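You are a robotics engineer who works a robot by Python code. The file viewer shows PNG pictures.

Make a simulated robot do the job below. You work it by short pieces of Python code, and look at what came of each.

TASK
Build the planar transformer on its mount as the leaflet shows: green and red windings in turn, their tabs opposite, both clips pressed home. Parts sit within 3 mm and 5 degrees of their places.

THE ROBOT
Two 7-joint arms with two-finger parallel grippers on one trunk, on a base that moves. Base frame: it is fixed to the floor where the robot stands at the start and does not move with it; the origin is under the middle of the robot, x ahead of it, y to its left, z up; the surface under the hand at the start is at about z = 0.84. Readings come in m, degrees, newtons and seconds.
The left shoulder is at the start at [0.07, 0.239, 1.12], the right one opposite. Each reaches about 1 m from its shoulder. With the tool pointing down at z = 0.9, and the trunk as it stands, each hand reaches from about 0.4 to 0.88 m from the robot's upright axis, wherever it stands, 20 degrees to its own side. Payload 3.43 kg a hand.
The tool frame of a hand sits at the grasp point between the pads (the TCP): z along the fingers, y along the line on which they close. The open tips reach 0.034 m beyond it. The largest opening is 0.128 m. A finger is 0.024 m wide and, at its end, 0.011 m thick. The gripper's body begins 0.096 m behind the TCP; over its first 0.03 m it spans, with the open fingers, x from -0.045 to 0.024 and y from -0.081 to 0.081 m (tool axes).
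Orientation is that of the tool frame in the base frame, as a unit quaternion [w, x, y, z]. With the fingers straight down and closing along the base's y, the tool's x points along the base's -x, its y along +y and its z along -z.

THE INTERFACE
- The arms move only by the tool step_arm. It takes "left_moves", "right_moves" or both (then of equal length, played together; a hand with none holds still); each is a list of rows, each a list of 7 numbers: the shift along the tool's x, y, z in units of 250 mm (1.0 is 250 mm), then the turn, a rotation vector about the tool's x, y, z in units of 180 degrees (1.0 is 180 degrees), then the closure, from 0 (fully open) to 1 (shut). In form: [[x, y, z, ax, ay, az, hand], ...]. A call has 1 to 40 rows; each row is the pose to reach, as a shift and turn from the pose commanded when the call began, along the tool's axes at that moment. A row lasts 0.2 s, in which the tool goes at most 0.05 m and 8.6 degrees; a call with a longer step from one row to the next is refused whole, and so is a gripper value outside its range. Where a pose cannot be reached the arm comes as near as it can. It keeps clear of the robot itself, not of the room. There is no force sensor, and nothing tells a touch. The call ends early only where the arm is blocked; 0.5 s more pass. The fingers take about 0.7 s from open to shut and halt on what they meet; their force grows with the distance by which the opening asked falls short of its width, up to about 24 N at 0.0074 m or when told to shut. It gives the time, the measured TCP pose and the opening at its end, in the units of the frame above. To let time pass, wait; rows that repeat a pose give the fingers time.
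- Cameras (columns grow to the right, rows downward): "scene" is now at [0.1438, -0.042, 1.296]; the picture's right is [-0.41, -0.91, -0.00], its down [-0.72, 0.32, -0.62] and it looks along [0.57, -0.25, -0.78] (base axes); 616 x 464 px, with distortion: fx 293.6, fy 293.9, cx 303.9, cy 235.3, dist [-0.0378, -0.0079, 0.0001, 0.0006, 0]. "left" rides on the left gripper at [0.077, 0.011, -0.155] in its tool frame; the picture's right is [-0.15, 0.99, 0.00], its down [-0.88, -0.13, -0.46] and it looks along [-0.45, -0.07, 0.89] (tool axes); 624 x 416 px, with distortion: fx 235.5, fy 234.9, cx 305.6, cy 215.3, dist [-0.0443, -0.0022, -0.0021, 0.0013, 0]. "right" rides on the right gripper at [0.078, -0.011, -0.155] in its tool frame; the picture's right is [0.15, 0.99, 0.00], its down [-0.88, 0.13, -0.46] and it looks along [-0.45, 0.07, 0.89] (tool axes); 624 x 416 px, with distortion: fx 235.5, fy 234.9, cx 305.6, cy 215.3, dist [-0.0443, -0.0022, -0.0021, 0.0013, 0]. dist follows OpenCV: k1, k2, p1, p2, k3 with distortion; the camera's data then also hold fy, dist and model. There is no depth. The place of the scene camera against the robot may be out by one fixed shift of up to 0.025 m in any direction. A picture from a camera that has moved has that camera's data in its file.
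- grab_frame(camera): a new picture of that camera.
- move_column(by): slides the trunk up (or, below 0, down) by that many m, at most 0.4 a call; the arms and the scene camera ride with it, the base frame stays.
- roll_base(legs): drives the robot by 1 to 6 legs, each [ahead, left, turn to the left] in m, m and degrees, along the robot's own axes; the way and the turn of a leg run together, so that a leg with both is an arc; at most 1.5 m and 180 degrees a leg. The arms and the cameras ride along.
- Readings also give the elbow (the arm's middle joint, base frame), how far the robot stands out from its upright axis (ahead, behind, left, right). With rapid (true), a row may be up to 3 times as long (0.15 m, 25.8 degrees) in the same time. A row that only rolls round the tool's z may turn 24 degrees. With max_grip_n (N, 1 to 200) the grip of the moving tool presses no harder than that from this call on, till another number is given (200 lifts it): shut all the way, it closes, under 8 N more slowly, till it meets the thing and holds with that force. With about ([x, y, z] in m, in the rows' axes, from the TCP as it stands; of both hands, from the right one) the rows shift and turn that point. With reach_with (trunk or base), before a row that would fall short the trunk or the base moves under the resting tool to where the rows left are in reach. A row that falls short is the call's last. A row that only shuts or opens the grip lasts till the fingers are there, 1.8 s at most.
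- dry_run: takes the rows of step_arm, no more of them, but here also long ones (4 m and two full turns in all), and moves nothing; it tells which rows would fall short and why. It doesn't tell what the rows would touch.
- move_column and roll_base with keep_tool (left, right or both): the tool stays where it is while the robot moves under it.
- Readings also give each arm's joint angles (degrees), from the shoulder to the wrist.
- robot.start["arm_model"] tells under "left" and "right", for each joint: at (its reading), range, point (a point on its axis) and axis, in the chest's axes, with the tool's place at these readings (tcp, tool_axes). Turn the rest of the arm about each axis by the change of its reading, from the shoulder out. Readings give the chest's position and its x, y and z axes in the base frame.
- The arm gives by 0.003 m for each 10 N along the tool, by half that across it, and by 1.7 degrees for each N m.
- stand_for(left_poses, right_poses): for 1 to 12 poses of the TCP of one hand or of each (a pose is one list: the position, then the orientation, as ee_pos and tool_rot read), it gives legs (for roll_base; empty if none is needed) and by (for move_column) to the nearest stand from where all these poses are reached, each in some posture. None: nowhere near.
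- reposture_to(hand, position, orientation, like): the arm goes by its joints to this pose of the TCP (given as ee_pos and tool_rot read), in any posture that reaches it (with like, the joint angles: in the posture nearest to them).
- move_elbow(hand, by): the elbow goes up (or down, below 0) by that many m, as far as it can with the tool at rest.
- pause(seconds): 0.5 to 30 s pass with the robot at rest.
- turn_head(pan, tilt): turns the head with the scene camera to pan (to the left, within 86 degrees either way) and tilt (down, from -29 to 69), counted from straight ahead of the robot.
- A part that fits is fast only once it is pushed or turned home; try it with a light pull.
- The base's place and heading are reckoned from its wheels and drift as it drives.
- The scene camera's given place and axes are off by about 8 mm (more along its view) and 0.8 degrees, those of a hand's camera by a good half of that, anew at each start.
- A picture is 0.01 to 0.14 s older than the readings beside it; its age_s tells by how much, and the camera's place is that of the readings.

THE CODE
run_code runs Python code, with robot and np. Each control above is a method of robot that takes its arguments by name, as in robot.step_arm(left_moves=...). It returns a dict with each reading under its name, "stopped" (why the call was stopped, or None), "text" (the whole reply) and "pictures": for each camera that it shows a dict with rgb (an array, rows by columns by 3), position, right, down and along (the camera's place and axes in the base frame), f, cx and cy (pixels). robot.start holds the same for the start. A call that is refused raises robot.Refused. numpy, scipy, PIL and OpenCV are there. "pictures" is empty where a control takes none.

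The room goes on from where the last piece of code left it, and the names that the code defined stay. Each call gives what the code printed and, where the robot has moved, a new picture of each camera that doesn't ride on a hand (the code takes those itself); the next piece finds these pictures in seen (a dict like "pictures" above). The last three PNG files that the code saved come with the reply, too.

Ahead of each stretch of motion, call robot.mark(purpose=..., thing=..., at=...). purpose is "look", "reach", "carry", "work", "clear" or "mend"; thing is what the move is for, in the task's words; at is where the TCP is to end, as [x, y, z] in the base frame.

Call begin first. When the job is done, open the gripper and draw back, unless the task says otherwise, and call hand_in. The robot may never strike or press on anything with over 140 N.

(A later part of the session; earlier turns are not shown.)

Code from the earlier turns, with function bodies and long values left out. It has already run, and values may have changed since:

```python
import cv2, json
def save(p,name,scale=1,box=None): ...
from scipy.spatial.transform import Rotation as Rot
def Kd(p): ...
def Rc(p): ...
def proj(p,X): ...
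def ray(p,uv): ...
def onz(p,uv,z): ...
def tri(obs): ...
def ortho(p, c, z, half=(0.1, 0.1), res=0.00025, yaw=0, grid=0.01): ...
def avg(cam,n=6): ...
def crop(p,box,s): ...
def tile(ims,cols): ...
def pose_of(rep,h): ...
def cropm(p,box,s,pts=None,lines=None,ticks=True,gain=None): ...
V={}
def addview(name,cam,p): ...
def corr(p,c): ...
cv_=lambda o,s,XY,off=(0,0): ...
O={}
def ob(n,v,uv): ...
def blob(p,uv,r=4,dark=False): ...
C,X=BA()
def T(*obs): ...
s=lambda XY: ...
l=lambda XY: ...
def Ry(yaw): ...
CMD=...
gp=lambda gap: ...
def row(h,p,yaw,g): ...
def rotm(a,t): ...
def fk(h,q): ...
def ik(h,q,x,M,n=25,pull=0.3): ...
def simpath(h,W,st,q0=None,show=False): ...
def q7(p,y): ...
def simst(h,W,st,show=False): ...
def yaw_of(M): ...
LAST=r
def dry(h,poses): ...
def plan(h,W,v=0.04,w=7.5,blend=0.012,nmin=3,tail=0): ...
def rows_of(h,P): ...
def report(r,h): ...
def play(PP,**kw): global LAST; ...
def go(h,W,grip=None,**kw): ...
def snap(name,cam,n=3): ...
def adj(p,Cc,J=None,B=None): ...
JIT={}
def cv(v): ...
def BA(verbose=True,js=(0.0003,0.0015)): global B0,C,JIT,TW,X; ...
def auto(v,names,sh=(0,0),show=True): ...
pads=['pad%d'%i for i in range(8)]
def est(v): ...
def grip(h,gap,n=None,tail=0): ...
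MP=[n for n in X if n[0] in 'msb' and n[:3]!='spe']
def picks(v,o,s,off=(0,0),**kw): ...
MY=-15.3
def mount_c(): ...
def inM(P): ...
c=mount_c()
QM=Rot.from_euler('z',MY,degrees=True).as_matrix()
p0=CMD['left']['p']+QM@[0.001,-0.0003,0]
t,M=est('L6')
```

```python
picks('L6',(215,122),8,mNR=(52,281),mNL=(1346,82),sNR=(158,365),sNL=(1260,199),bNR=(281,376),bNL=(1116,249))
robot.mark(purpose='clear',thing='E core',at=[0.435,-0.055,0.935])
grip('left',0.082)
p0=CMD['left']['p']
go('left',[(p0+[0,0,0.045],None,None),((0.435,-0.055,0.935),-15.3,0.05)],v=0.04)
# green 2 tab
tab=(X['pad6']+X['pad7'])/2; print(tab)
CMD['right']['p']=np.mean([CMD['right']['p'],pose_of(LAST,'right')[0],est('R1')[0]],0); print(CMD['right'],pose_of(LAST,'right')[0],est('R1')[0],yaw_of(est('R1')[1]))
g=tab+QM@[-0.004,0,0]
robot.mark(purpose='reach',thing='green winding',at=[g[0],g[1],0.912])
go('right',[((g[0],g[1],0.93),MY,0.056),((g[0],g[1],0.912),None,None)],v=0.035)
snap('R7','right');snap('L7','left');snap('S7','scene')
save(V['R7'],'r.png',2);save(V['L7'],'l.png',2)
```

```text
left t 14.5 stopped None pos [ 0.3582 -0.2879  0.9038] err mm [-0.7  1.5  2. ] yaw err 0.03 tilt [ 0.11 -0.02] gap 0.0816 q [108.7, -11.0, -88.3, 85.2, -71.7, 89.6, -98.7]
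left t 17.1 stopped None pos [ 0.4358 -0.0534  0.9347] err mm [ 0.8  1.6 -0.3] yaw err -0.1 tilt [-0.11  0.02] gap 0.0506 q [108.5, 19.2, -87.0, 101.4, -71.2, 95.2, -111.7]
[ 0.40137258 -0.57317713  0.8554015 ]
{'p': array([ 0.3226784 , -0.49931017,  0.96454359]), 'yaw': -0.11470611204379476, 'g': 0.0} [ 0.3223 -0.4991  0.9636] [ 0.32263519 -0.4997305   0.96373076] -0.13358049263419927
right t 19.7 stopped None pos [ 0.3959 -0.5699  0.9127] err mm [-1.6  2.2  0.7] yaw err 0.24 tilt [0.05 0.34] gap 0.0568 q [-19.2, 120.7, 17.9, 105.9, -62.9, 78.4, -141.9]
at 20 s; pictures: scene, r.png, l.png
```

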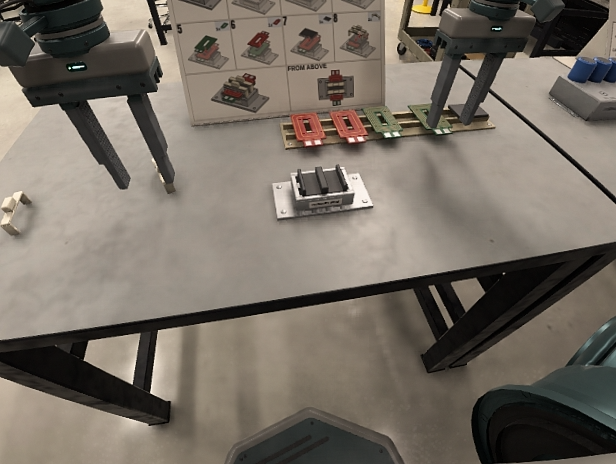

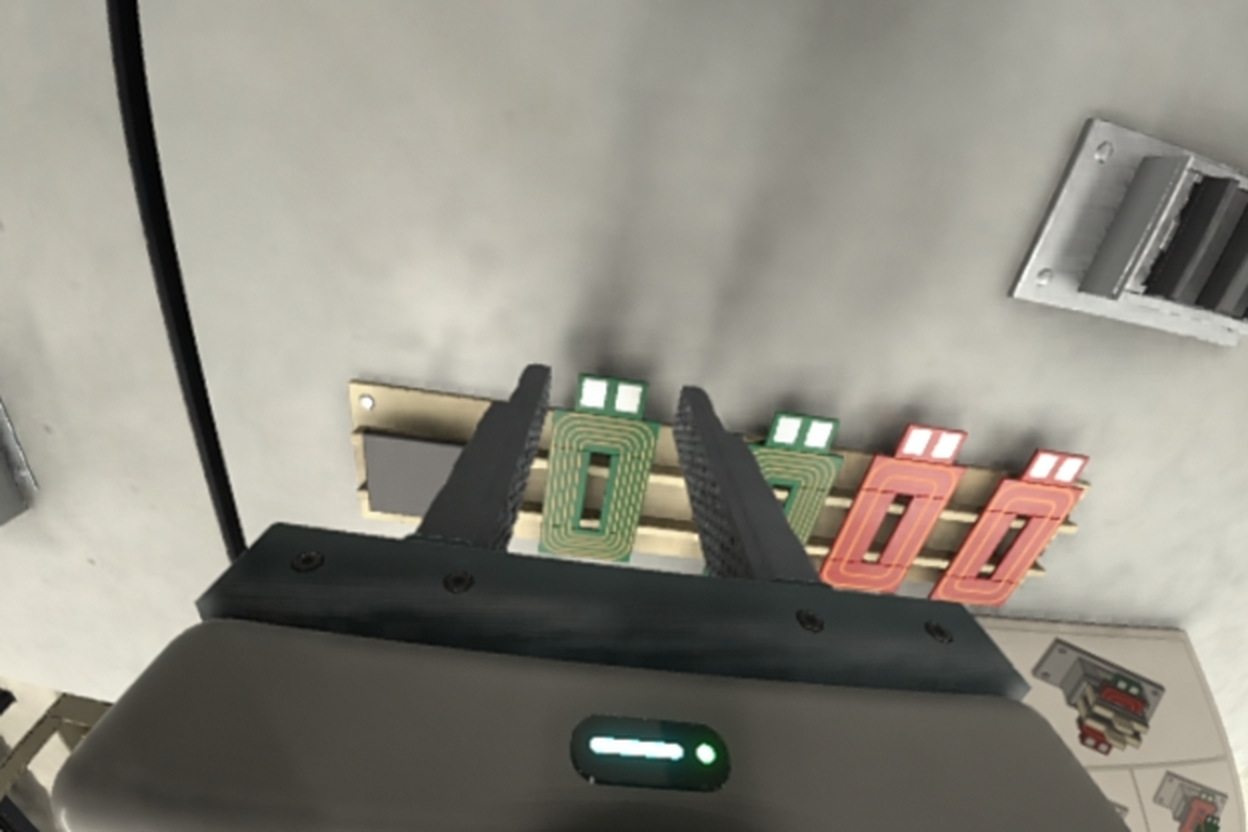

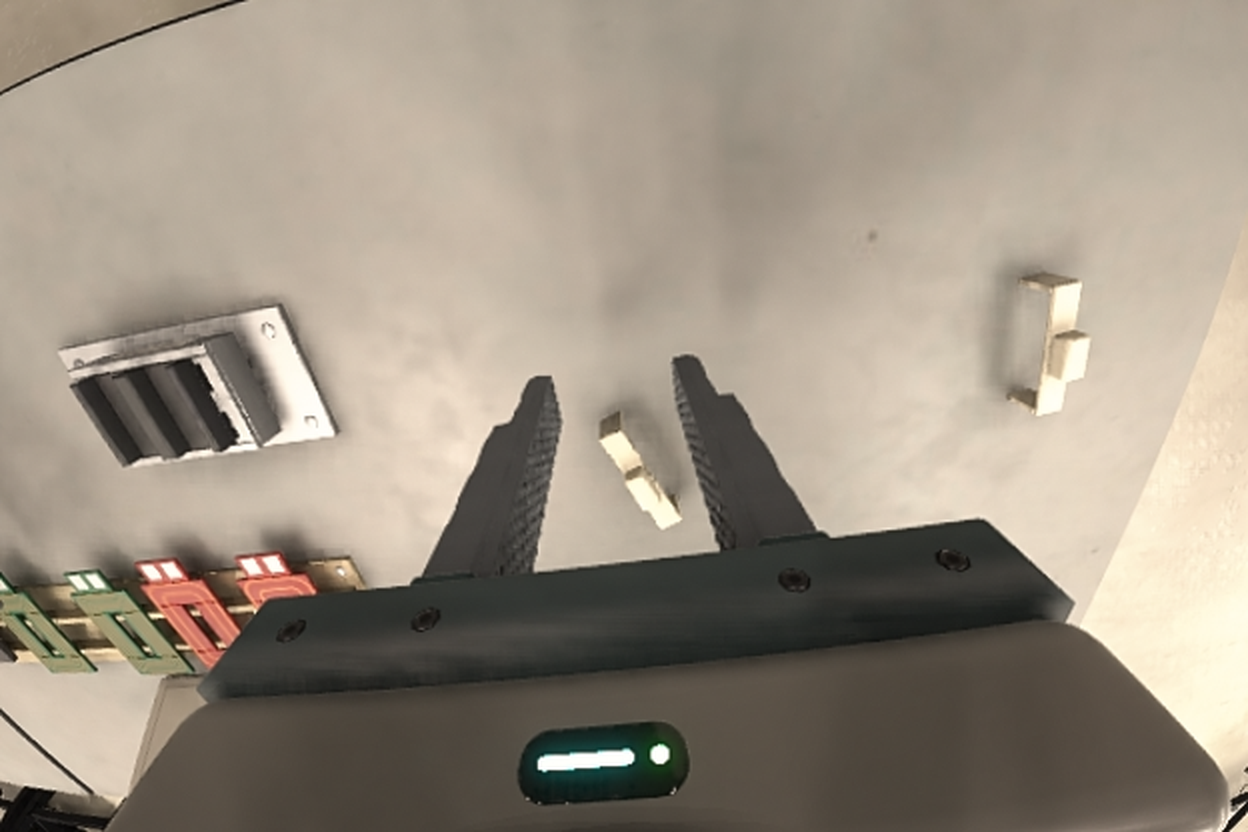

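```python
auto('R7',pads);auto('L7',pads[:6]+['speck']);auto('S7',pads[:6]+['speck'])
def mview(v,s=7,extra=None,W=(150,110)):
    uv=proj(cv(v),[X[n] for n in MP]); c=(uv.min(0)+uv.max(0))/2; a=(c-np.array(W)/2).astype(int)
    a=np.clip(a,0,np.array(V[v]['rgb'].shape[1::-1])-W); print(v,'origin',a,'scale',s)
    return cropm(V[v],(a[0],a[1],a[0]+W[0],a[1]+W[1]),s,pts=uv,lines=extra)
save(mview('R7',8,W=(140,130)),'a.png');save(mview('L7',9,W=(160,100)),'b.png');save(mview('S7',12,W=(115,75)),'c.png')
```

```text
R7 pad0 [0.2 1.7]; R7 pad1 [0.4 1.5]; R7 pad2 [0.3 1.6]; R7 pad3 [0.5 1.7]; R7 pad4 [0.2 1.5]; R7 pad5 [0.3 1.6]; R7 pad6 [-0.2  1.7]; R7 pad7 [-0.2  1.5]; 
L7 pad0 [ 0.5 -1.5]; L7 pad1 [ 0.3 -1.5]; L7 pad2 [ 0.8 -1.3]; L7 pad3 [ 0.5 -1.3]; L7 pad4 [ 0.4 -1.4]; L7 pad5 [ 0.7 -1.3]; L7 speck [-0.5 -1.5]; 
S7 pad0 [-0. -0.]; S7 pad1 [ 0.  -0.1]; S7 pad2 [-0.1  0.1]; S7 pad3 [-0. -0.]; S7 pad4 [ 0.  -0.1]; S7 pad5 [ 0.  -0.1]; S7 speck [0.2 0.1]; 
R7 origin [484  49] scale 8
L7 origin [ 17 144] scale 9
S7 origin [264 154] scale 12
at 20 s; pictures: a.png, b.png, c.png
```

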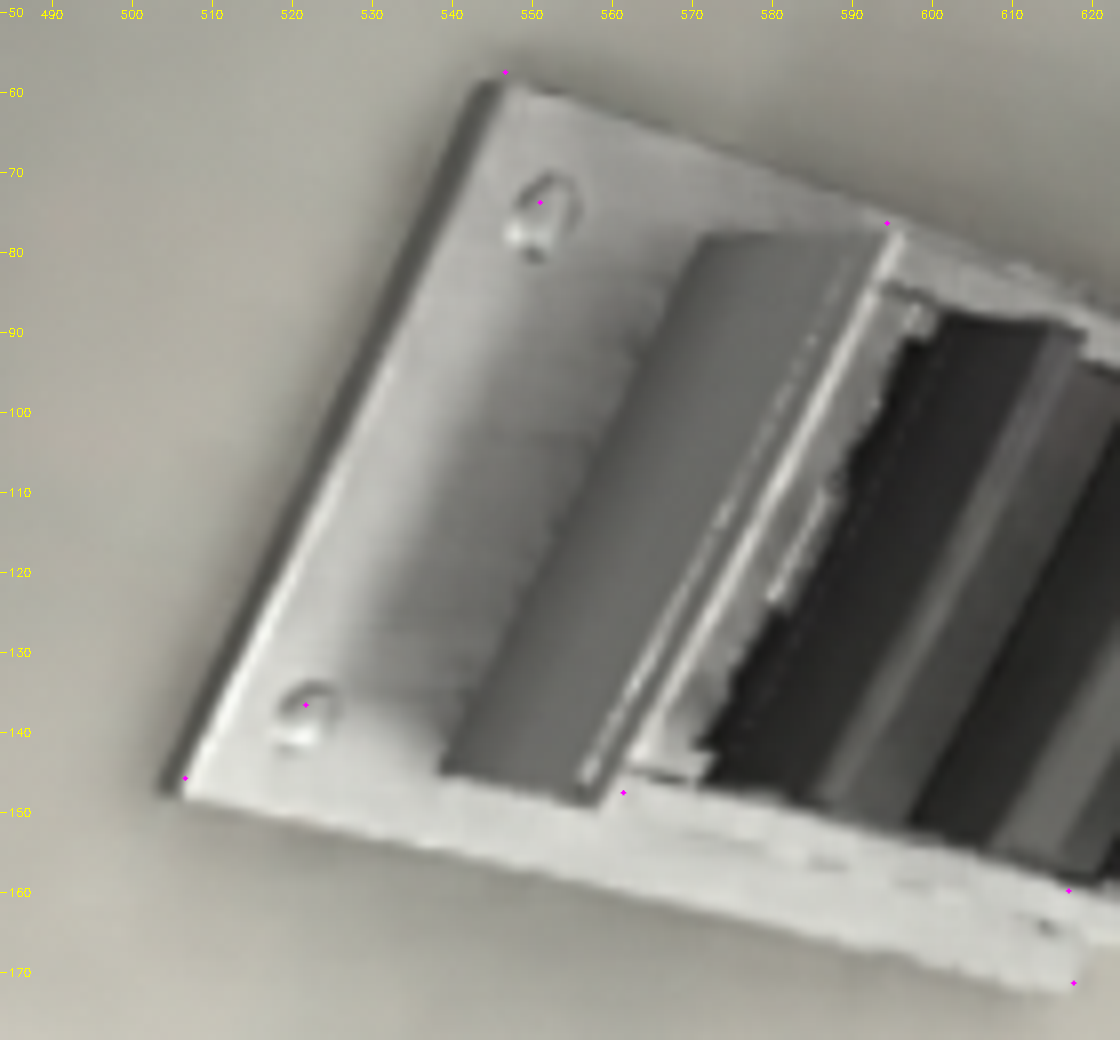

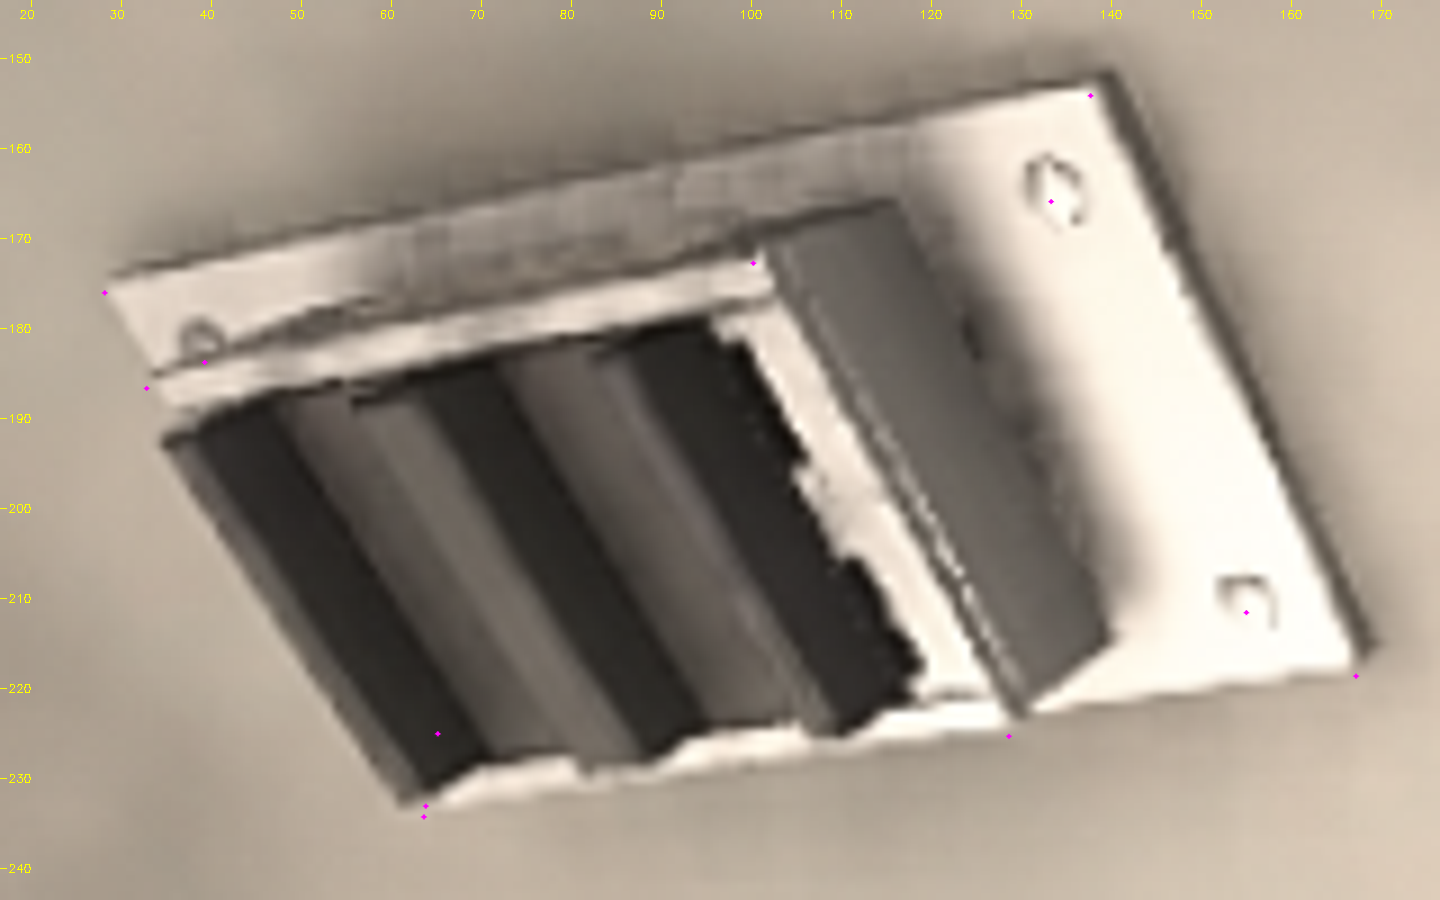

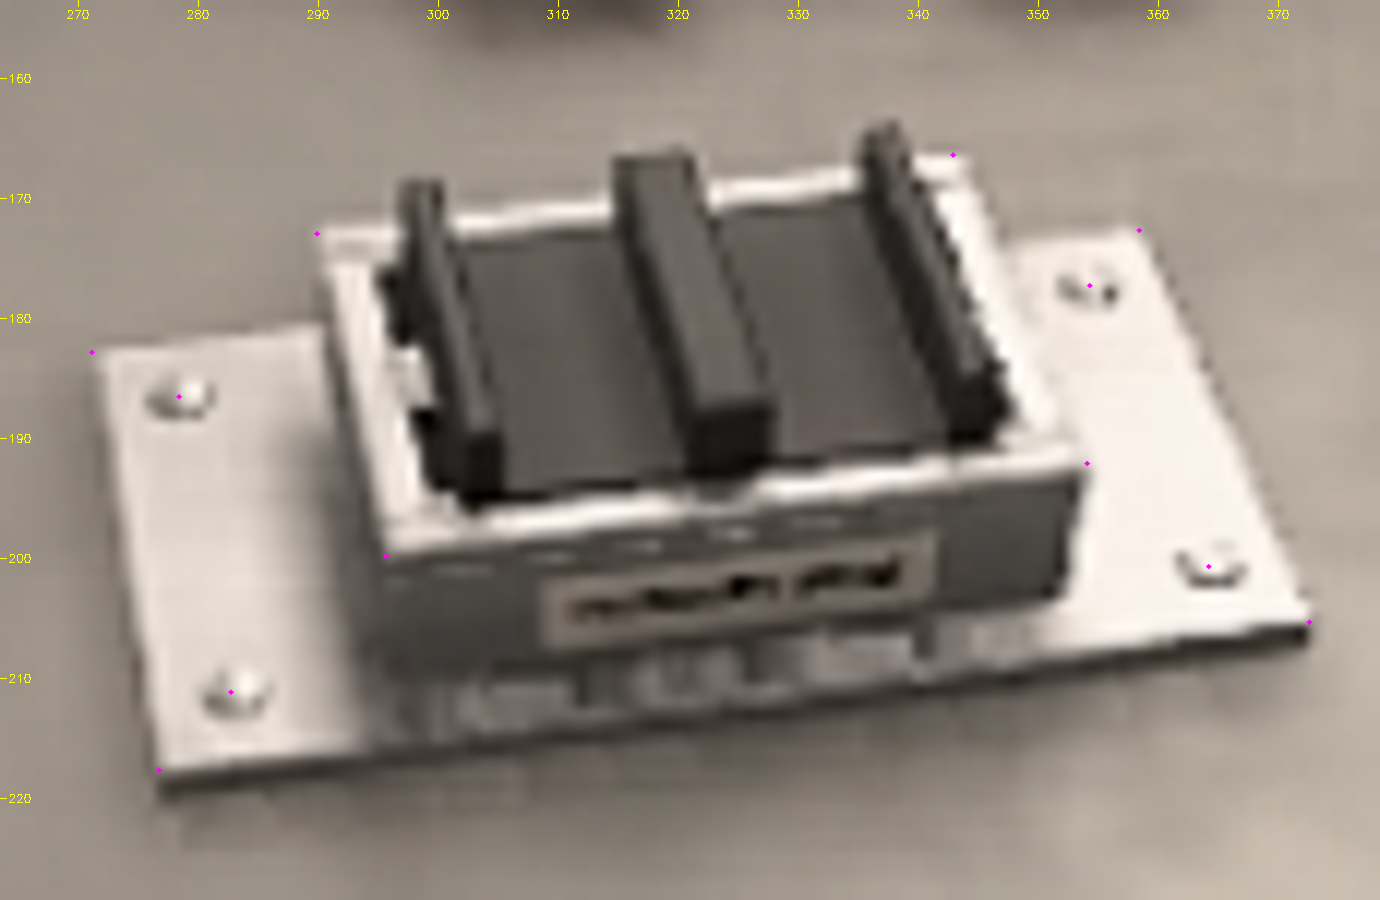

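```python
picks('R7',(484,49),8,mNR=(508,82),mFR=(182,796),mFL=(1072,995),sNR=(543,217),sFR=(305,717),bNR=(890,230),bFR=(598,808))
picks('L7',(17,144),9,mNL=(1092,83),mFL=(1356,667),mNR=(107,279),sNL=(1054,192),sFL=(1246,604),bNL=(757,248),bFL=(1014,721),bNR=(150,378),eNR=(355,409),eNL=(413,396),eFR=(584,777),eFL=(641,768))
picks('S7',(264,154),12,mFL=(98,350),mNL=(160,773),mNR=(1312,621),mFR=(1140,227),sFL=(181,398),sNL=(236,693),sNR=(1210,566),sFR=(1089,287),bNL=(388,553),bNR=(1085,464),bFL=(320,230),bFR=(963,156),eNL=(697,405),eNR=(772,398),eFL=(617,157),eFR=(688,150))
for n in('cNL','cNR','cFL','cFR'): O.pop(n)
BA(False,js=(0.0007,0.002))
for n in MP+['eNL','eNR','eFL','eFR']+pads: print(n,inM(X[n]))
t,M=est('R7');print('tool',t,inM(t),yaw_of(M),np.degrees(M[:2,2]),JIT['R7'],CMD['right'])
tab=(X['pad6']+X['pad7'])/2
save(ortho(cv('R7'),tab+QM@[0.04,0,0],tab[2],(0.07,0.05),0.00013,yaw=MY),'a.png')
c=mount_c()
save(tile([ortho(cv(v),c,0.878,(0.04,0.045),0.00017,yaw=MY) for v in('S7','L7','R7')],3),'b.png')
```

```text
cost 60.9 551 190 w 0.0116 B0 [ 0.0001  0.0005 -0.0005]
scene [ 2.5 -6.1 15. ] [0.31 0.31 1.11] sd [1.1 1.5 0.9] [0.19 0.13 0.11]
left [-1.7 -1.8  0.1] [-0.54  0.2   0.14] sd [0.5 0.6 0.7] [0.15 0.12 0.08]
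right [-1.2 -0.6 -4.5] [ 0.54  0.07 -0.22] sd [0.6 0.7 0.7] [0.19 0.14 0.1 ]
mFL [ 39.1  74.6 842.9]
mFR [ 39.3 -74.6 842.5]
mNR [-39.2 -74.1 841.8]
mNL [-39.3  74.4 842.4]
sFL [ 27.8  64.  843.1]
sFR [ 28. -64. 843.]
sNR [-28.  -63.9 842.8]
sNL [-28.2  64.  843.1]
bNL [-31.   43.9 866.1]
bFL [ 30.7  43.6 865.7]
bFR [ 30.7 -43.9 866.1]
bNR [-30.3 -43.9 866. ]
eNL [-24.4   4.7 878.1]
eNR [-24.   -4.7 877.3]
eFL [ 24.    4.9 878.3]
eFR [ 24.6  -4.6 877.6]
pad0 [121.2  -2.  855.9]
pad1 [121.3 -19.  855.9]
pad2 [117.7 -82.2 855.9]
pad3 [117.7 -99.2 855.9]
pad4 [ 121.6 -153.5  855.9]
pad5 [ 121.7 -170.5  855.8]
pad6 [ 116.7 -254.3  855.8]
pad7 [ 116.9 -271.3  855.8]
tool [ 0.39501751 -0.57159074  0.91224681] [ 110.  -263.   912.2] -15.102938156740274 [-0.00838703  0.30949296] [-0.00042376  0.00017109 -0.00058078  0.00046066  0.00195269  0.00030774] {'p': array([ 0.39751435, -0.57212164,  0.912     ]), 'yaw': -15.3, 'g': 0.5625}
at 20 s; pictures: a.png, b.png
```

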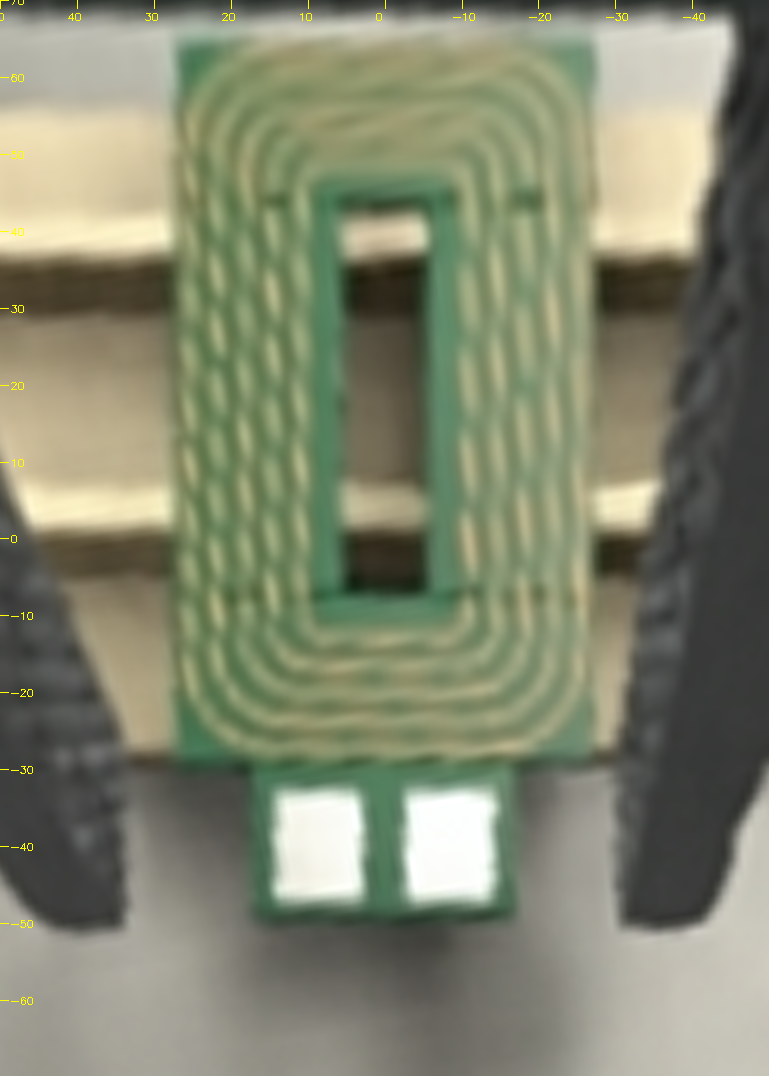

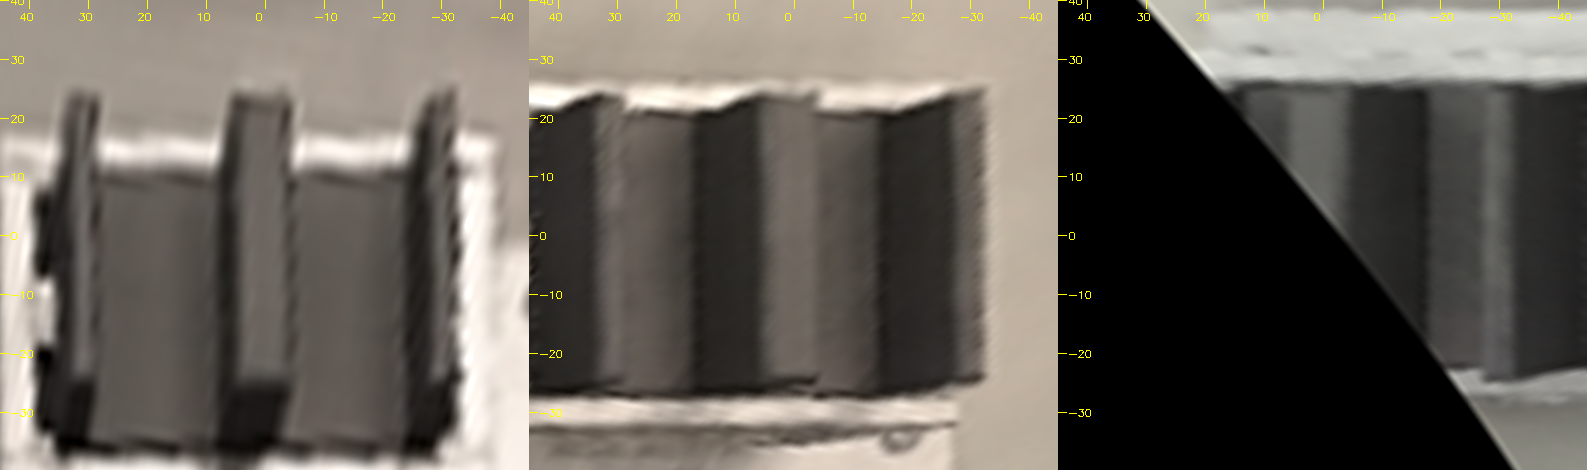

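```python
def rel(h,v,target,z=None):
    """command that brings the tool, as seen in view v, to target"""
    t,M=est(v); return V[v]['cmd']['p']+(np.array(target)-t)
tg=tab+QM@[-0.004,0,0]; tg[2]=0.884
pc=rel('right','R7',tg)
robot.mark(purpose='reach',thing='green winding',at=tg.tolist())
go('right',[(pc+[0,0,0.012],-15.5,0.05),(pc,None,None)],v=0.02,blend=0.004)
snap('R8','right');auto('R8',pads[6:]);t,M=est('R8');print(inM(t),yaw_of(M))
save(ortho(cv('R8'),tab+QM@[0.04,0,0],tab[2],(0.07,0.05),0.00016,yaw=MY),'a.png')
save(V['R8'],'r.png',2)
```

```text
right t 21.0 stopped None pos [ 0.3993 -0.5721  0.8842] err mm [-1.   0.6  0.4] yaw err -0.13 tilt [-0.07  0.36] gap 0.0505 q [-22.0, 120.1, 17.2, 106.7, -64.8, 75.4, -140.7]
R8 pad6 [-0.8  2.6]; R8 pad7 [-0.5  2.5]; 
[ 115.3 -263.5  884.5] -15.582529661903623
at 21 s; pictures: scene, a.png, r.png
```

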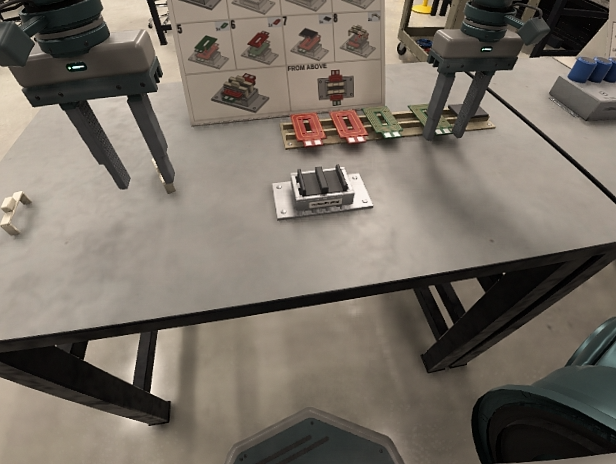

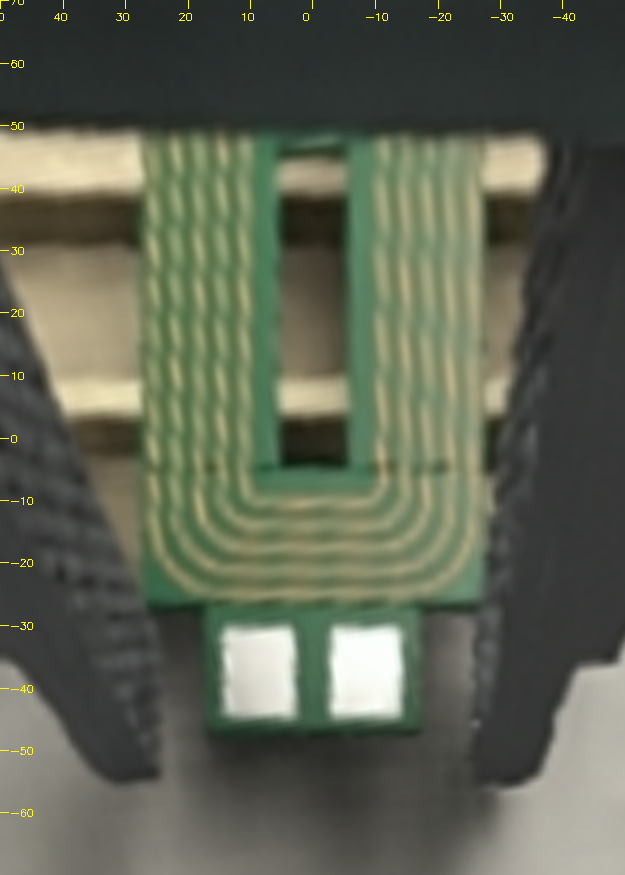

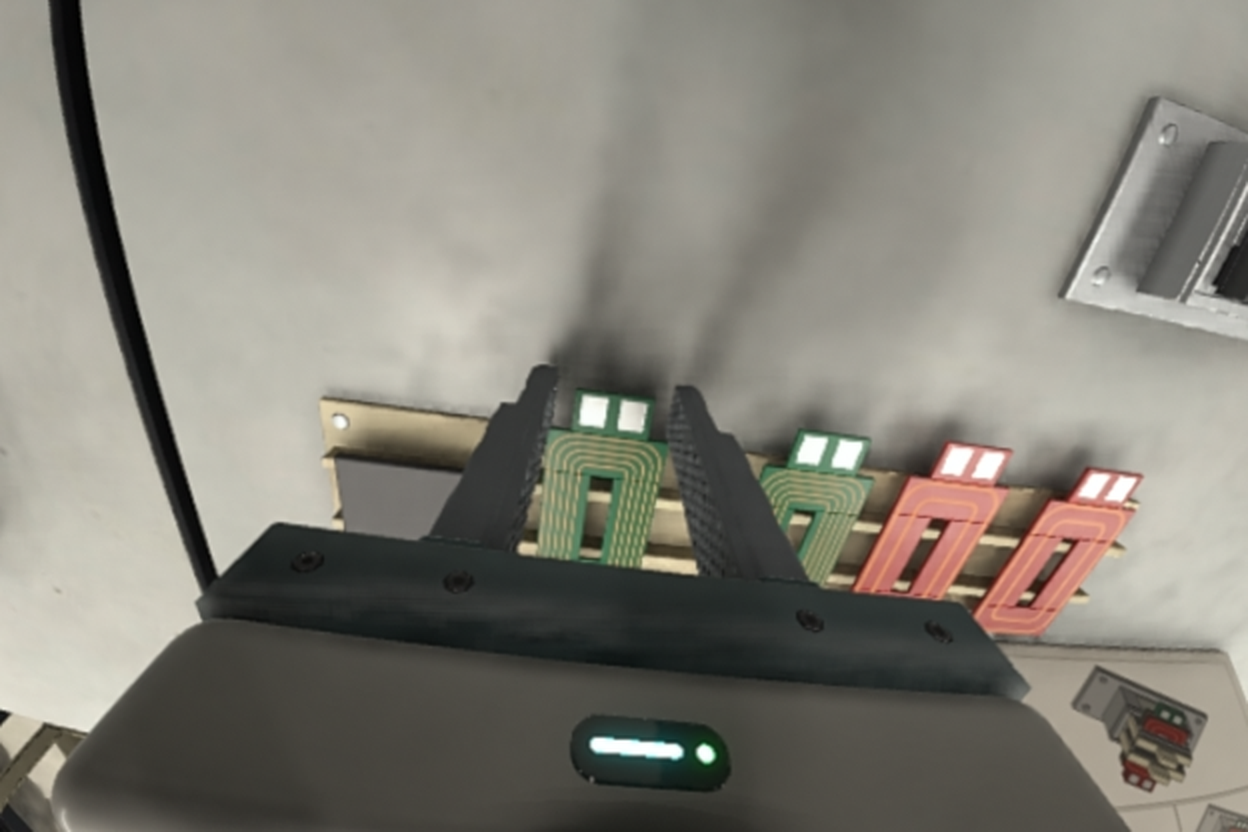

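```python
auto('R8',pads[:6])
def Mw(x,y,z): 
    c=mount_c(); return np.array([c[0],c[1],0])+QM@np.array([x,y,z])/1000
r=grip('right',0.0,20)
snap('R9','right',2)
if 0.029<r['right_finger_gap']<0.037:
    p0=CMD['right']['p']; tg=Mw(-62,0.3,914); pc=tg+[0.0015,-0.0005,0]
    robot.mark(purpose='carry',thing='green winding',at=tg.tolist())
    go('right',[(p0+[0,0,0.04],None,None),(pc+[0,0,0.018],-15.4,None),(pc,None,None)],v=0.035,blend=0.01,tail=1)
    snap('R10','right');snap('L10','left');snap('S10','scene')
    save(V['R10'],'r.png',2); save(mview('L10',8,W=(170,130)),'b.png'); save(cropm(V['R10'],(215,180,385,295),8,pts=proj(cv('R10'),[X[n] for n in MP])),'a.png')
```

```text
R8 pad0 [0.3 2.3]; R8 pad1 [0.3 2.3]; R8 pad2 [-0.1  2.4]; R8 pad3 [-0.1  2.3]; R8 pad4 [-0.2  2.3]; R8 pad5 [-0.2  2.4]; 
right t 22.5 stopped None pos [ 0.3993 -0.5718  0.8843] err mm [-1.   0.9  0.5] yaw err -0.01 tilt [-0.11  0.02] gap 0.0329 q [-22.1, 120.3, 17.2, 106.9, -65.0, 75.3, -140.5]
right t 26.4 stopped None pos [ 0.3007 -0.2733  0.9132] err mm [ 0.6 -0.6 -0.8] yaw err -0.12 tilt [-0.21  0.14] gap 0.0329 q [-36.3, 139.2, 53.8, 135.0, -58.5, 67.8, -89.5]
L10 origin [ 12 129] scale 8
at 26 s; pictures: scene, r.png, b.png, a.png
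```

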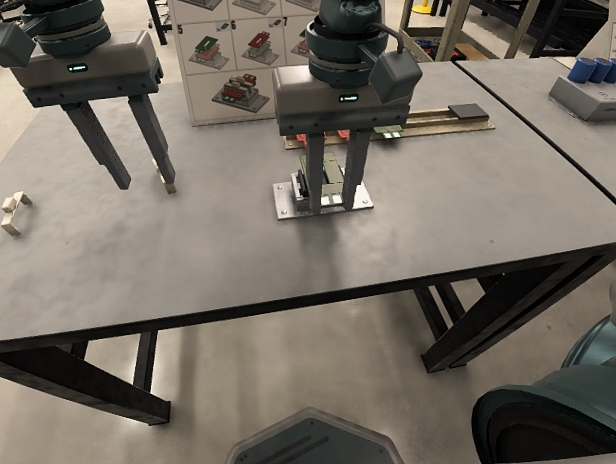

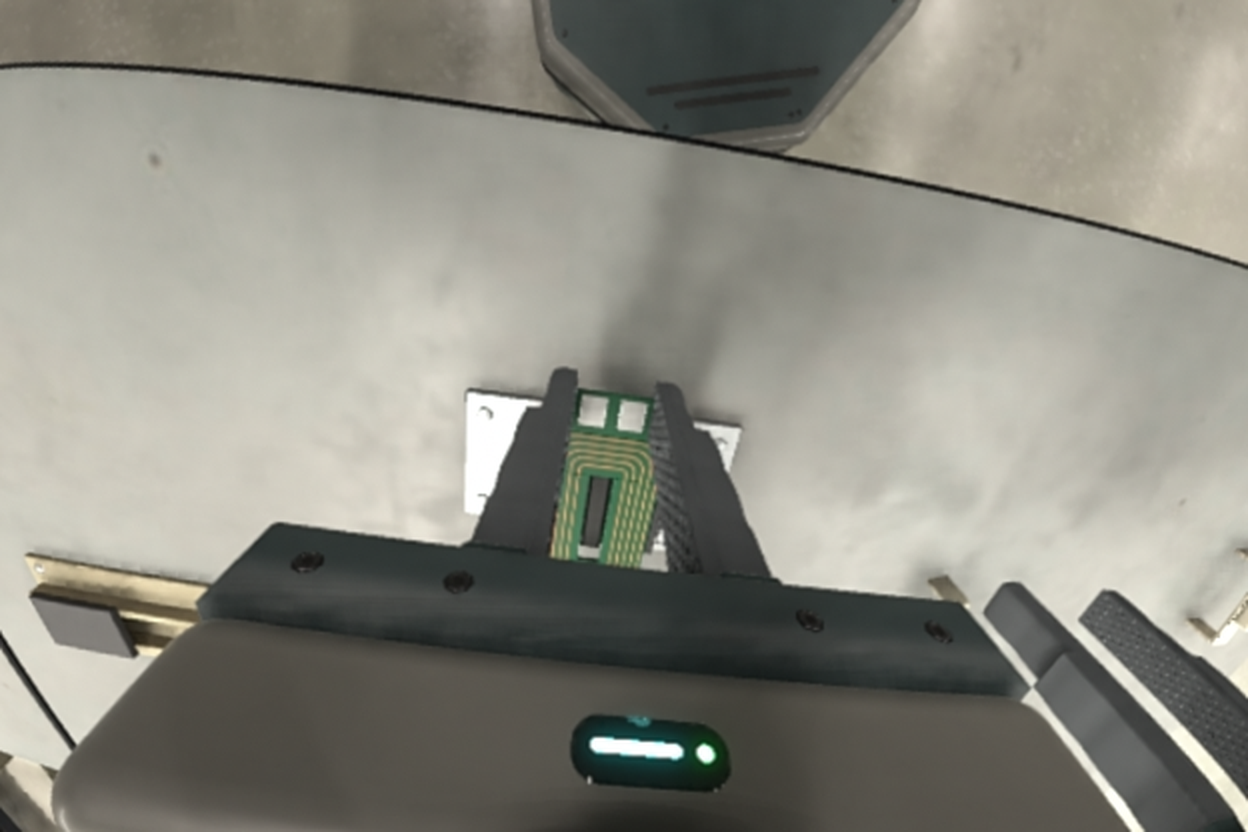

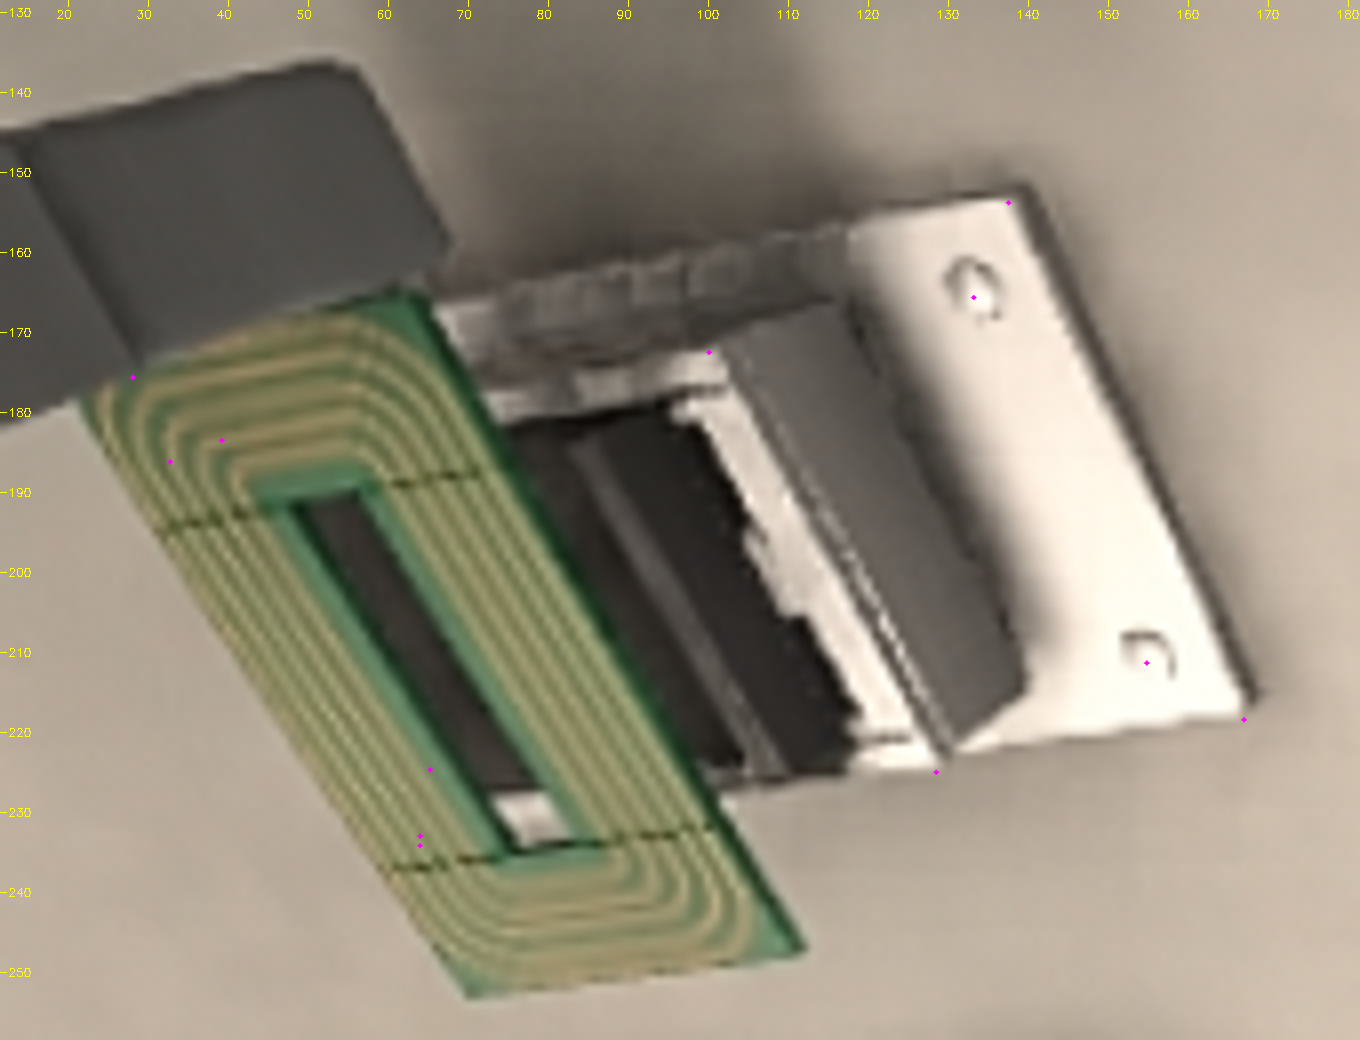

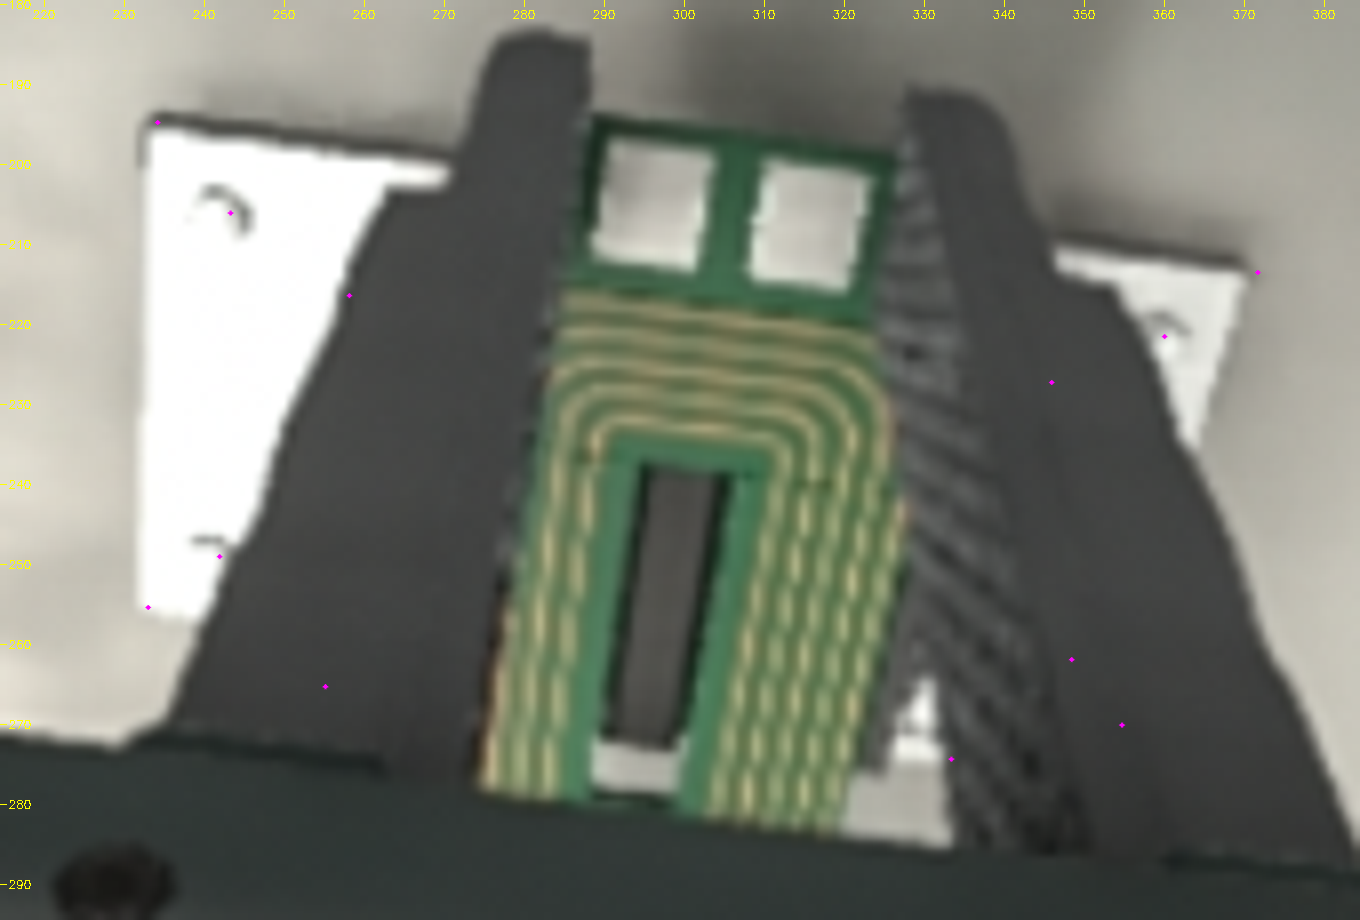

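```python
picks('L10',(12,129),8,mNL=(1010,197),mFL=(1245,711),sNL=(974,289),sFL=(1147,656),bNL=(713,345),bFL=(942,759))
picks('R10',(215,180),8,mNR=(148,126),mNL=(1248,270),mFR=(137,613),sNR=(221,215),sNL=(1160,340),eFR=(603,741),eFL=(673,750))
auto('R10',['speck2']);auto('L10',pads[:4]+['speck'])
BA(False,js=(0.0007,0.002))
l=lambda XY:cv_((12,129),8,XY); r_=lambda XY:cv_((215,180),8,XY)
for n,a,b in [('NR',(289,503),(641,463)),('NL',(361,490),(734,473)),('FR',(504,853),(587,798)),('FL',(575,842),(675,806))]:
    x,e=T(('L10',l(a)),('R10',r_(b))); print(n,inM(tri([(cv('L10'),np.array(l(a))),(cv('R10'),np.array(r_(b)))])[0]),e)
for n in ['eNL','eNR','eFL','eFR']: print(n,inM(X[n]))
t,M=est('R10');print('tool',inM(t),yaw_of(M),np.degrees(M[:2,2])); t8,_=est('R8'); print('tool at grasp',inM(t8), inM(X['pad6']/2+X['pad7']/2))
zb=t[2]-(t8[2]-X['pad6'][2]); print(zb)
c=mount_c()
save(tile([ortho(cv('R10'),c,zb,(0.06,0.035),0.00014,yaw=MY),ortho(cv('L10'),c,zb,(0.06,0.035),0.00014,yaw=MY),ortho(cv('R10'),c,0.878,(0.06,0.035),0.00014,yaw=MY)],3),'a.png')
```

```text
R10 speck2 [-1.4  0.3]; 
L10 pad0 [ 0.3 -1.2]; L10 pad1 [ 0.3 -1.2]; L10 pad2 [ 0.5 -1. ]; L10 pad3 [ 0.2 -1.1]; L10 speck [-0.5 -1.4]; 
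cost 71.0 623 208 w 0.0116 B0 [-0.0001  0.0005 -0.0002]
scene [ 2.7 -5.9 15. ] [0.35 0.31 1.03] sd [1.1 1.4 0.9] [0.18 0.13 0.1 ]
left [-1.7 -2.   0. ] [-0.6   0.18  0.07] sd [0.5 0.6 0.7] [0.14 0.11 0.08]
right [-0.9 -0.7 -4.5] [ 0.53  0.03 -0.29] sd [0.5 0.7 0.7] [0.17 0.11 0.09]
NR [-24.7  -5.1 886. ] [[-0.0, 0.2], [0.1, -0.2]]
NL [-24.6   5.8 885.6] [[-0.0, 0.2], [0.1, -0.2]]
FR [ 25.9  -5.7 886.7] [[-0.0, 0.1], [0.0, -0.1]]
FL [ 25.8   5.6 886.4] [[-0.0, 0.1], [0.0, -0.1]]
eNL [-24.4   4.7 878.1]
eNR [-24.   -4.7 877.3]
eFL [ 24.    4.8 878.2]
eFR [ 24.4  -4.5 877.6]
tool [-5.980e+01  3.000e-01  9.126e+02] -15.62743476646856 [-0.22012435  0.10048454]
tool at grasp [ 113.9 -263.1  883.6] [ 117.1 -262.7  856.2]
0.8851460436222799
at 26 s; pictures: a.png
```

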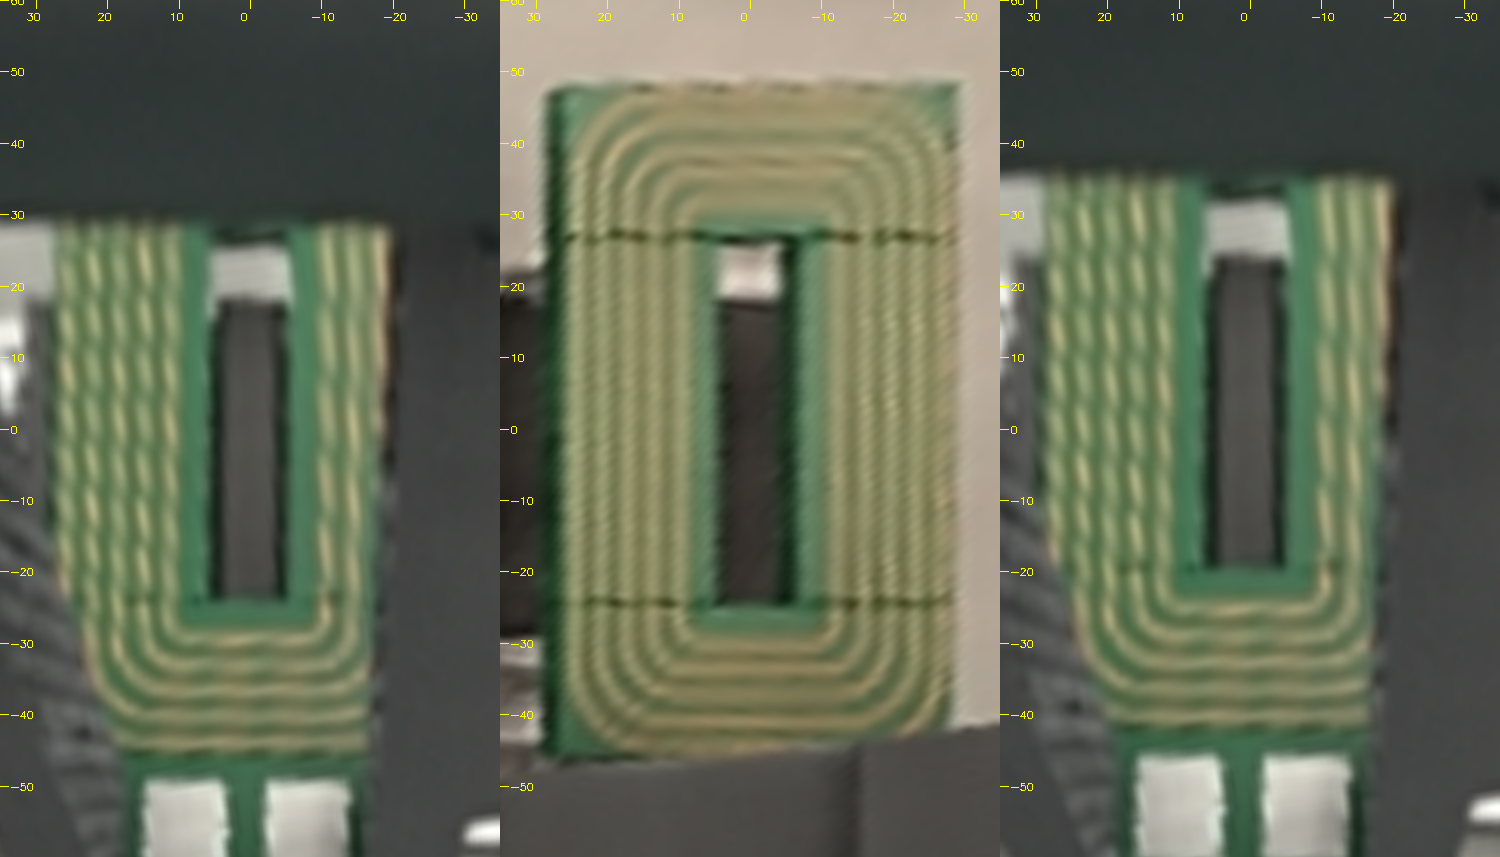

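```python
def dM(x,y,z): return QM@np.array([x,y,z])/1000
def slotview(vr,vl,zb,name='a.png'):
    c=mount_c(); ims=[]
    for v in (vr,vl):
        im=ortho(cv(v),c,zb,(0.055,0.035),0.00012,yaw=MY)
        f=lambda x,y:(int((35-y)/0.12),int((55-x)/0.12))
        for x in(-24.3,24.3):
            for y in(-4.6,4.8): cv2.circle(im,f(x,y),2,(255,0,255),-1)
        ims.append(im)
    save(tile(ims,2),name)
p0=CMD['right']['p']+dM(-0.8,-0.45,0)
robot.mark(purpose='carry',thing='green winding',at=(p0+[0,0,-0.017]).tolist())
go('right',[(p0+[0,0,-0.005],-15.0,None)],v=0.004,blend=0.001,nmin=2,tail=1)
snap('R11','right');snap('L11','left')
def reg(v,ref,box,names=None,mask=None):
    """carry the picks of view ref over to view v by ECC on a window"""
    a=cv2.cvtColor(V[ref]['rgb'],cv2.COLOR_RGB2GRAY).astype(np.float32); b=cv2.cvtColor(V[v]['rgb'],cv2.COLOR_RGB2GRAY).astype(np.float32)
    W=np.float32([[1,0,box[0]],[0,1,box[1]]])
    cc,W=cv2.findTransformECC(a[box[1]:box[3],box[0]:box[2]],b,W,cv2.MOTION_TRANSLATION,(3,100,1e-5),None,3)
    return W[:,2]-box[:2],cc
def same(v,ref,box):
    """camera all but unmoved: take ref's fitted pose and turn it by the measured picture shift"""
    d,cc=reg(v,ref,box); p=cv(ref); c=np.array([(box[0]+box[2])/2,(box[1]+box[3])/2])
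    a=ray(p,c+d)[0]; b=ray(p,c)[0]; Q=Rot.from_rotvec(np.cross(a,b)).as_matrix()
    for k in('position','right','down','along'): V[v][k]=V[ref][k]
    J=JIT[ref].copy(); J[3:]=(Rot.from_matrix(Q)*Rot.from_rotvec(J[3:])).as_rotvec(); JIT[v]=J; print(v,'shift',np.round(d,2),round(cc,3))
LB=(122,147,172,225)
same('L11','L10',LB)
save(cropm(V['R11'],(215,180,385,295),8,pts=proj(cv('R11'),[X[n] for n in MP])),'b.png')
slotview('R11','L11',0.881)
```

```text
right t 27.5 stopped None pos [ 0.3008 -0.2733  0.9106] err mm [ 1.6 -0.4  1.6] yaw err -0.17 tilt [-0.23  0.03] gap 0.0329 q [-36.6, 139.1, 53.7, 135.4, -59.0, 67.4, -89.7]
L11 shift [0.01 0.04] 0.996
at 28 s; pictures: scene, b.png, a.png
```

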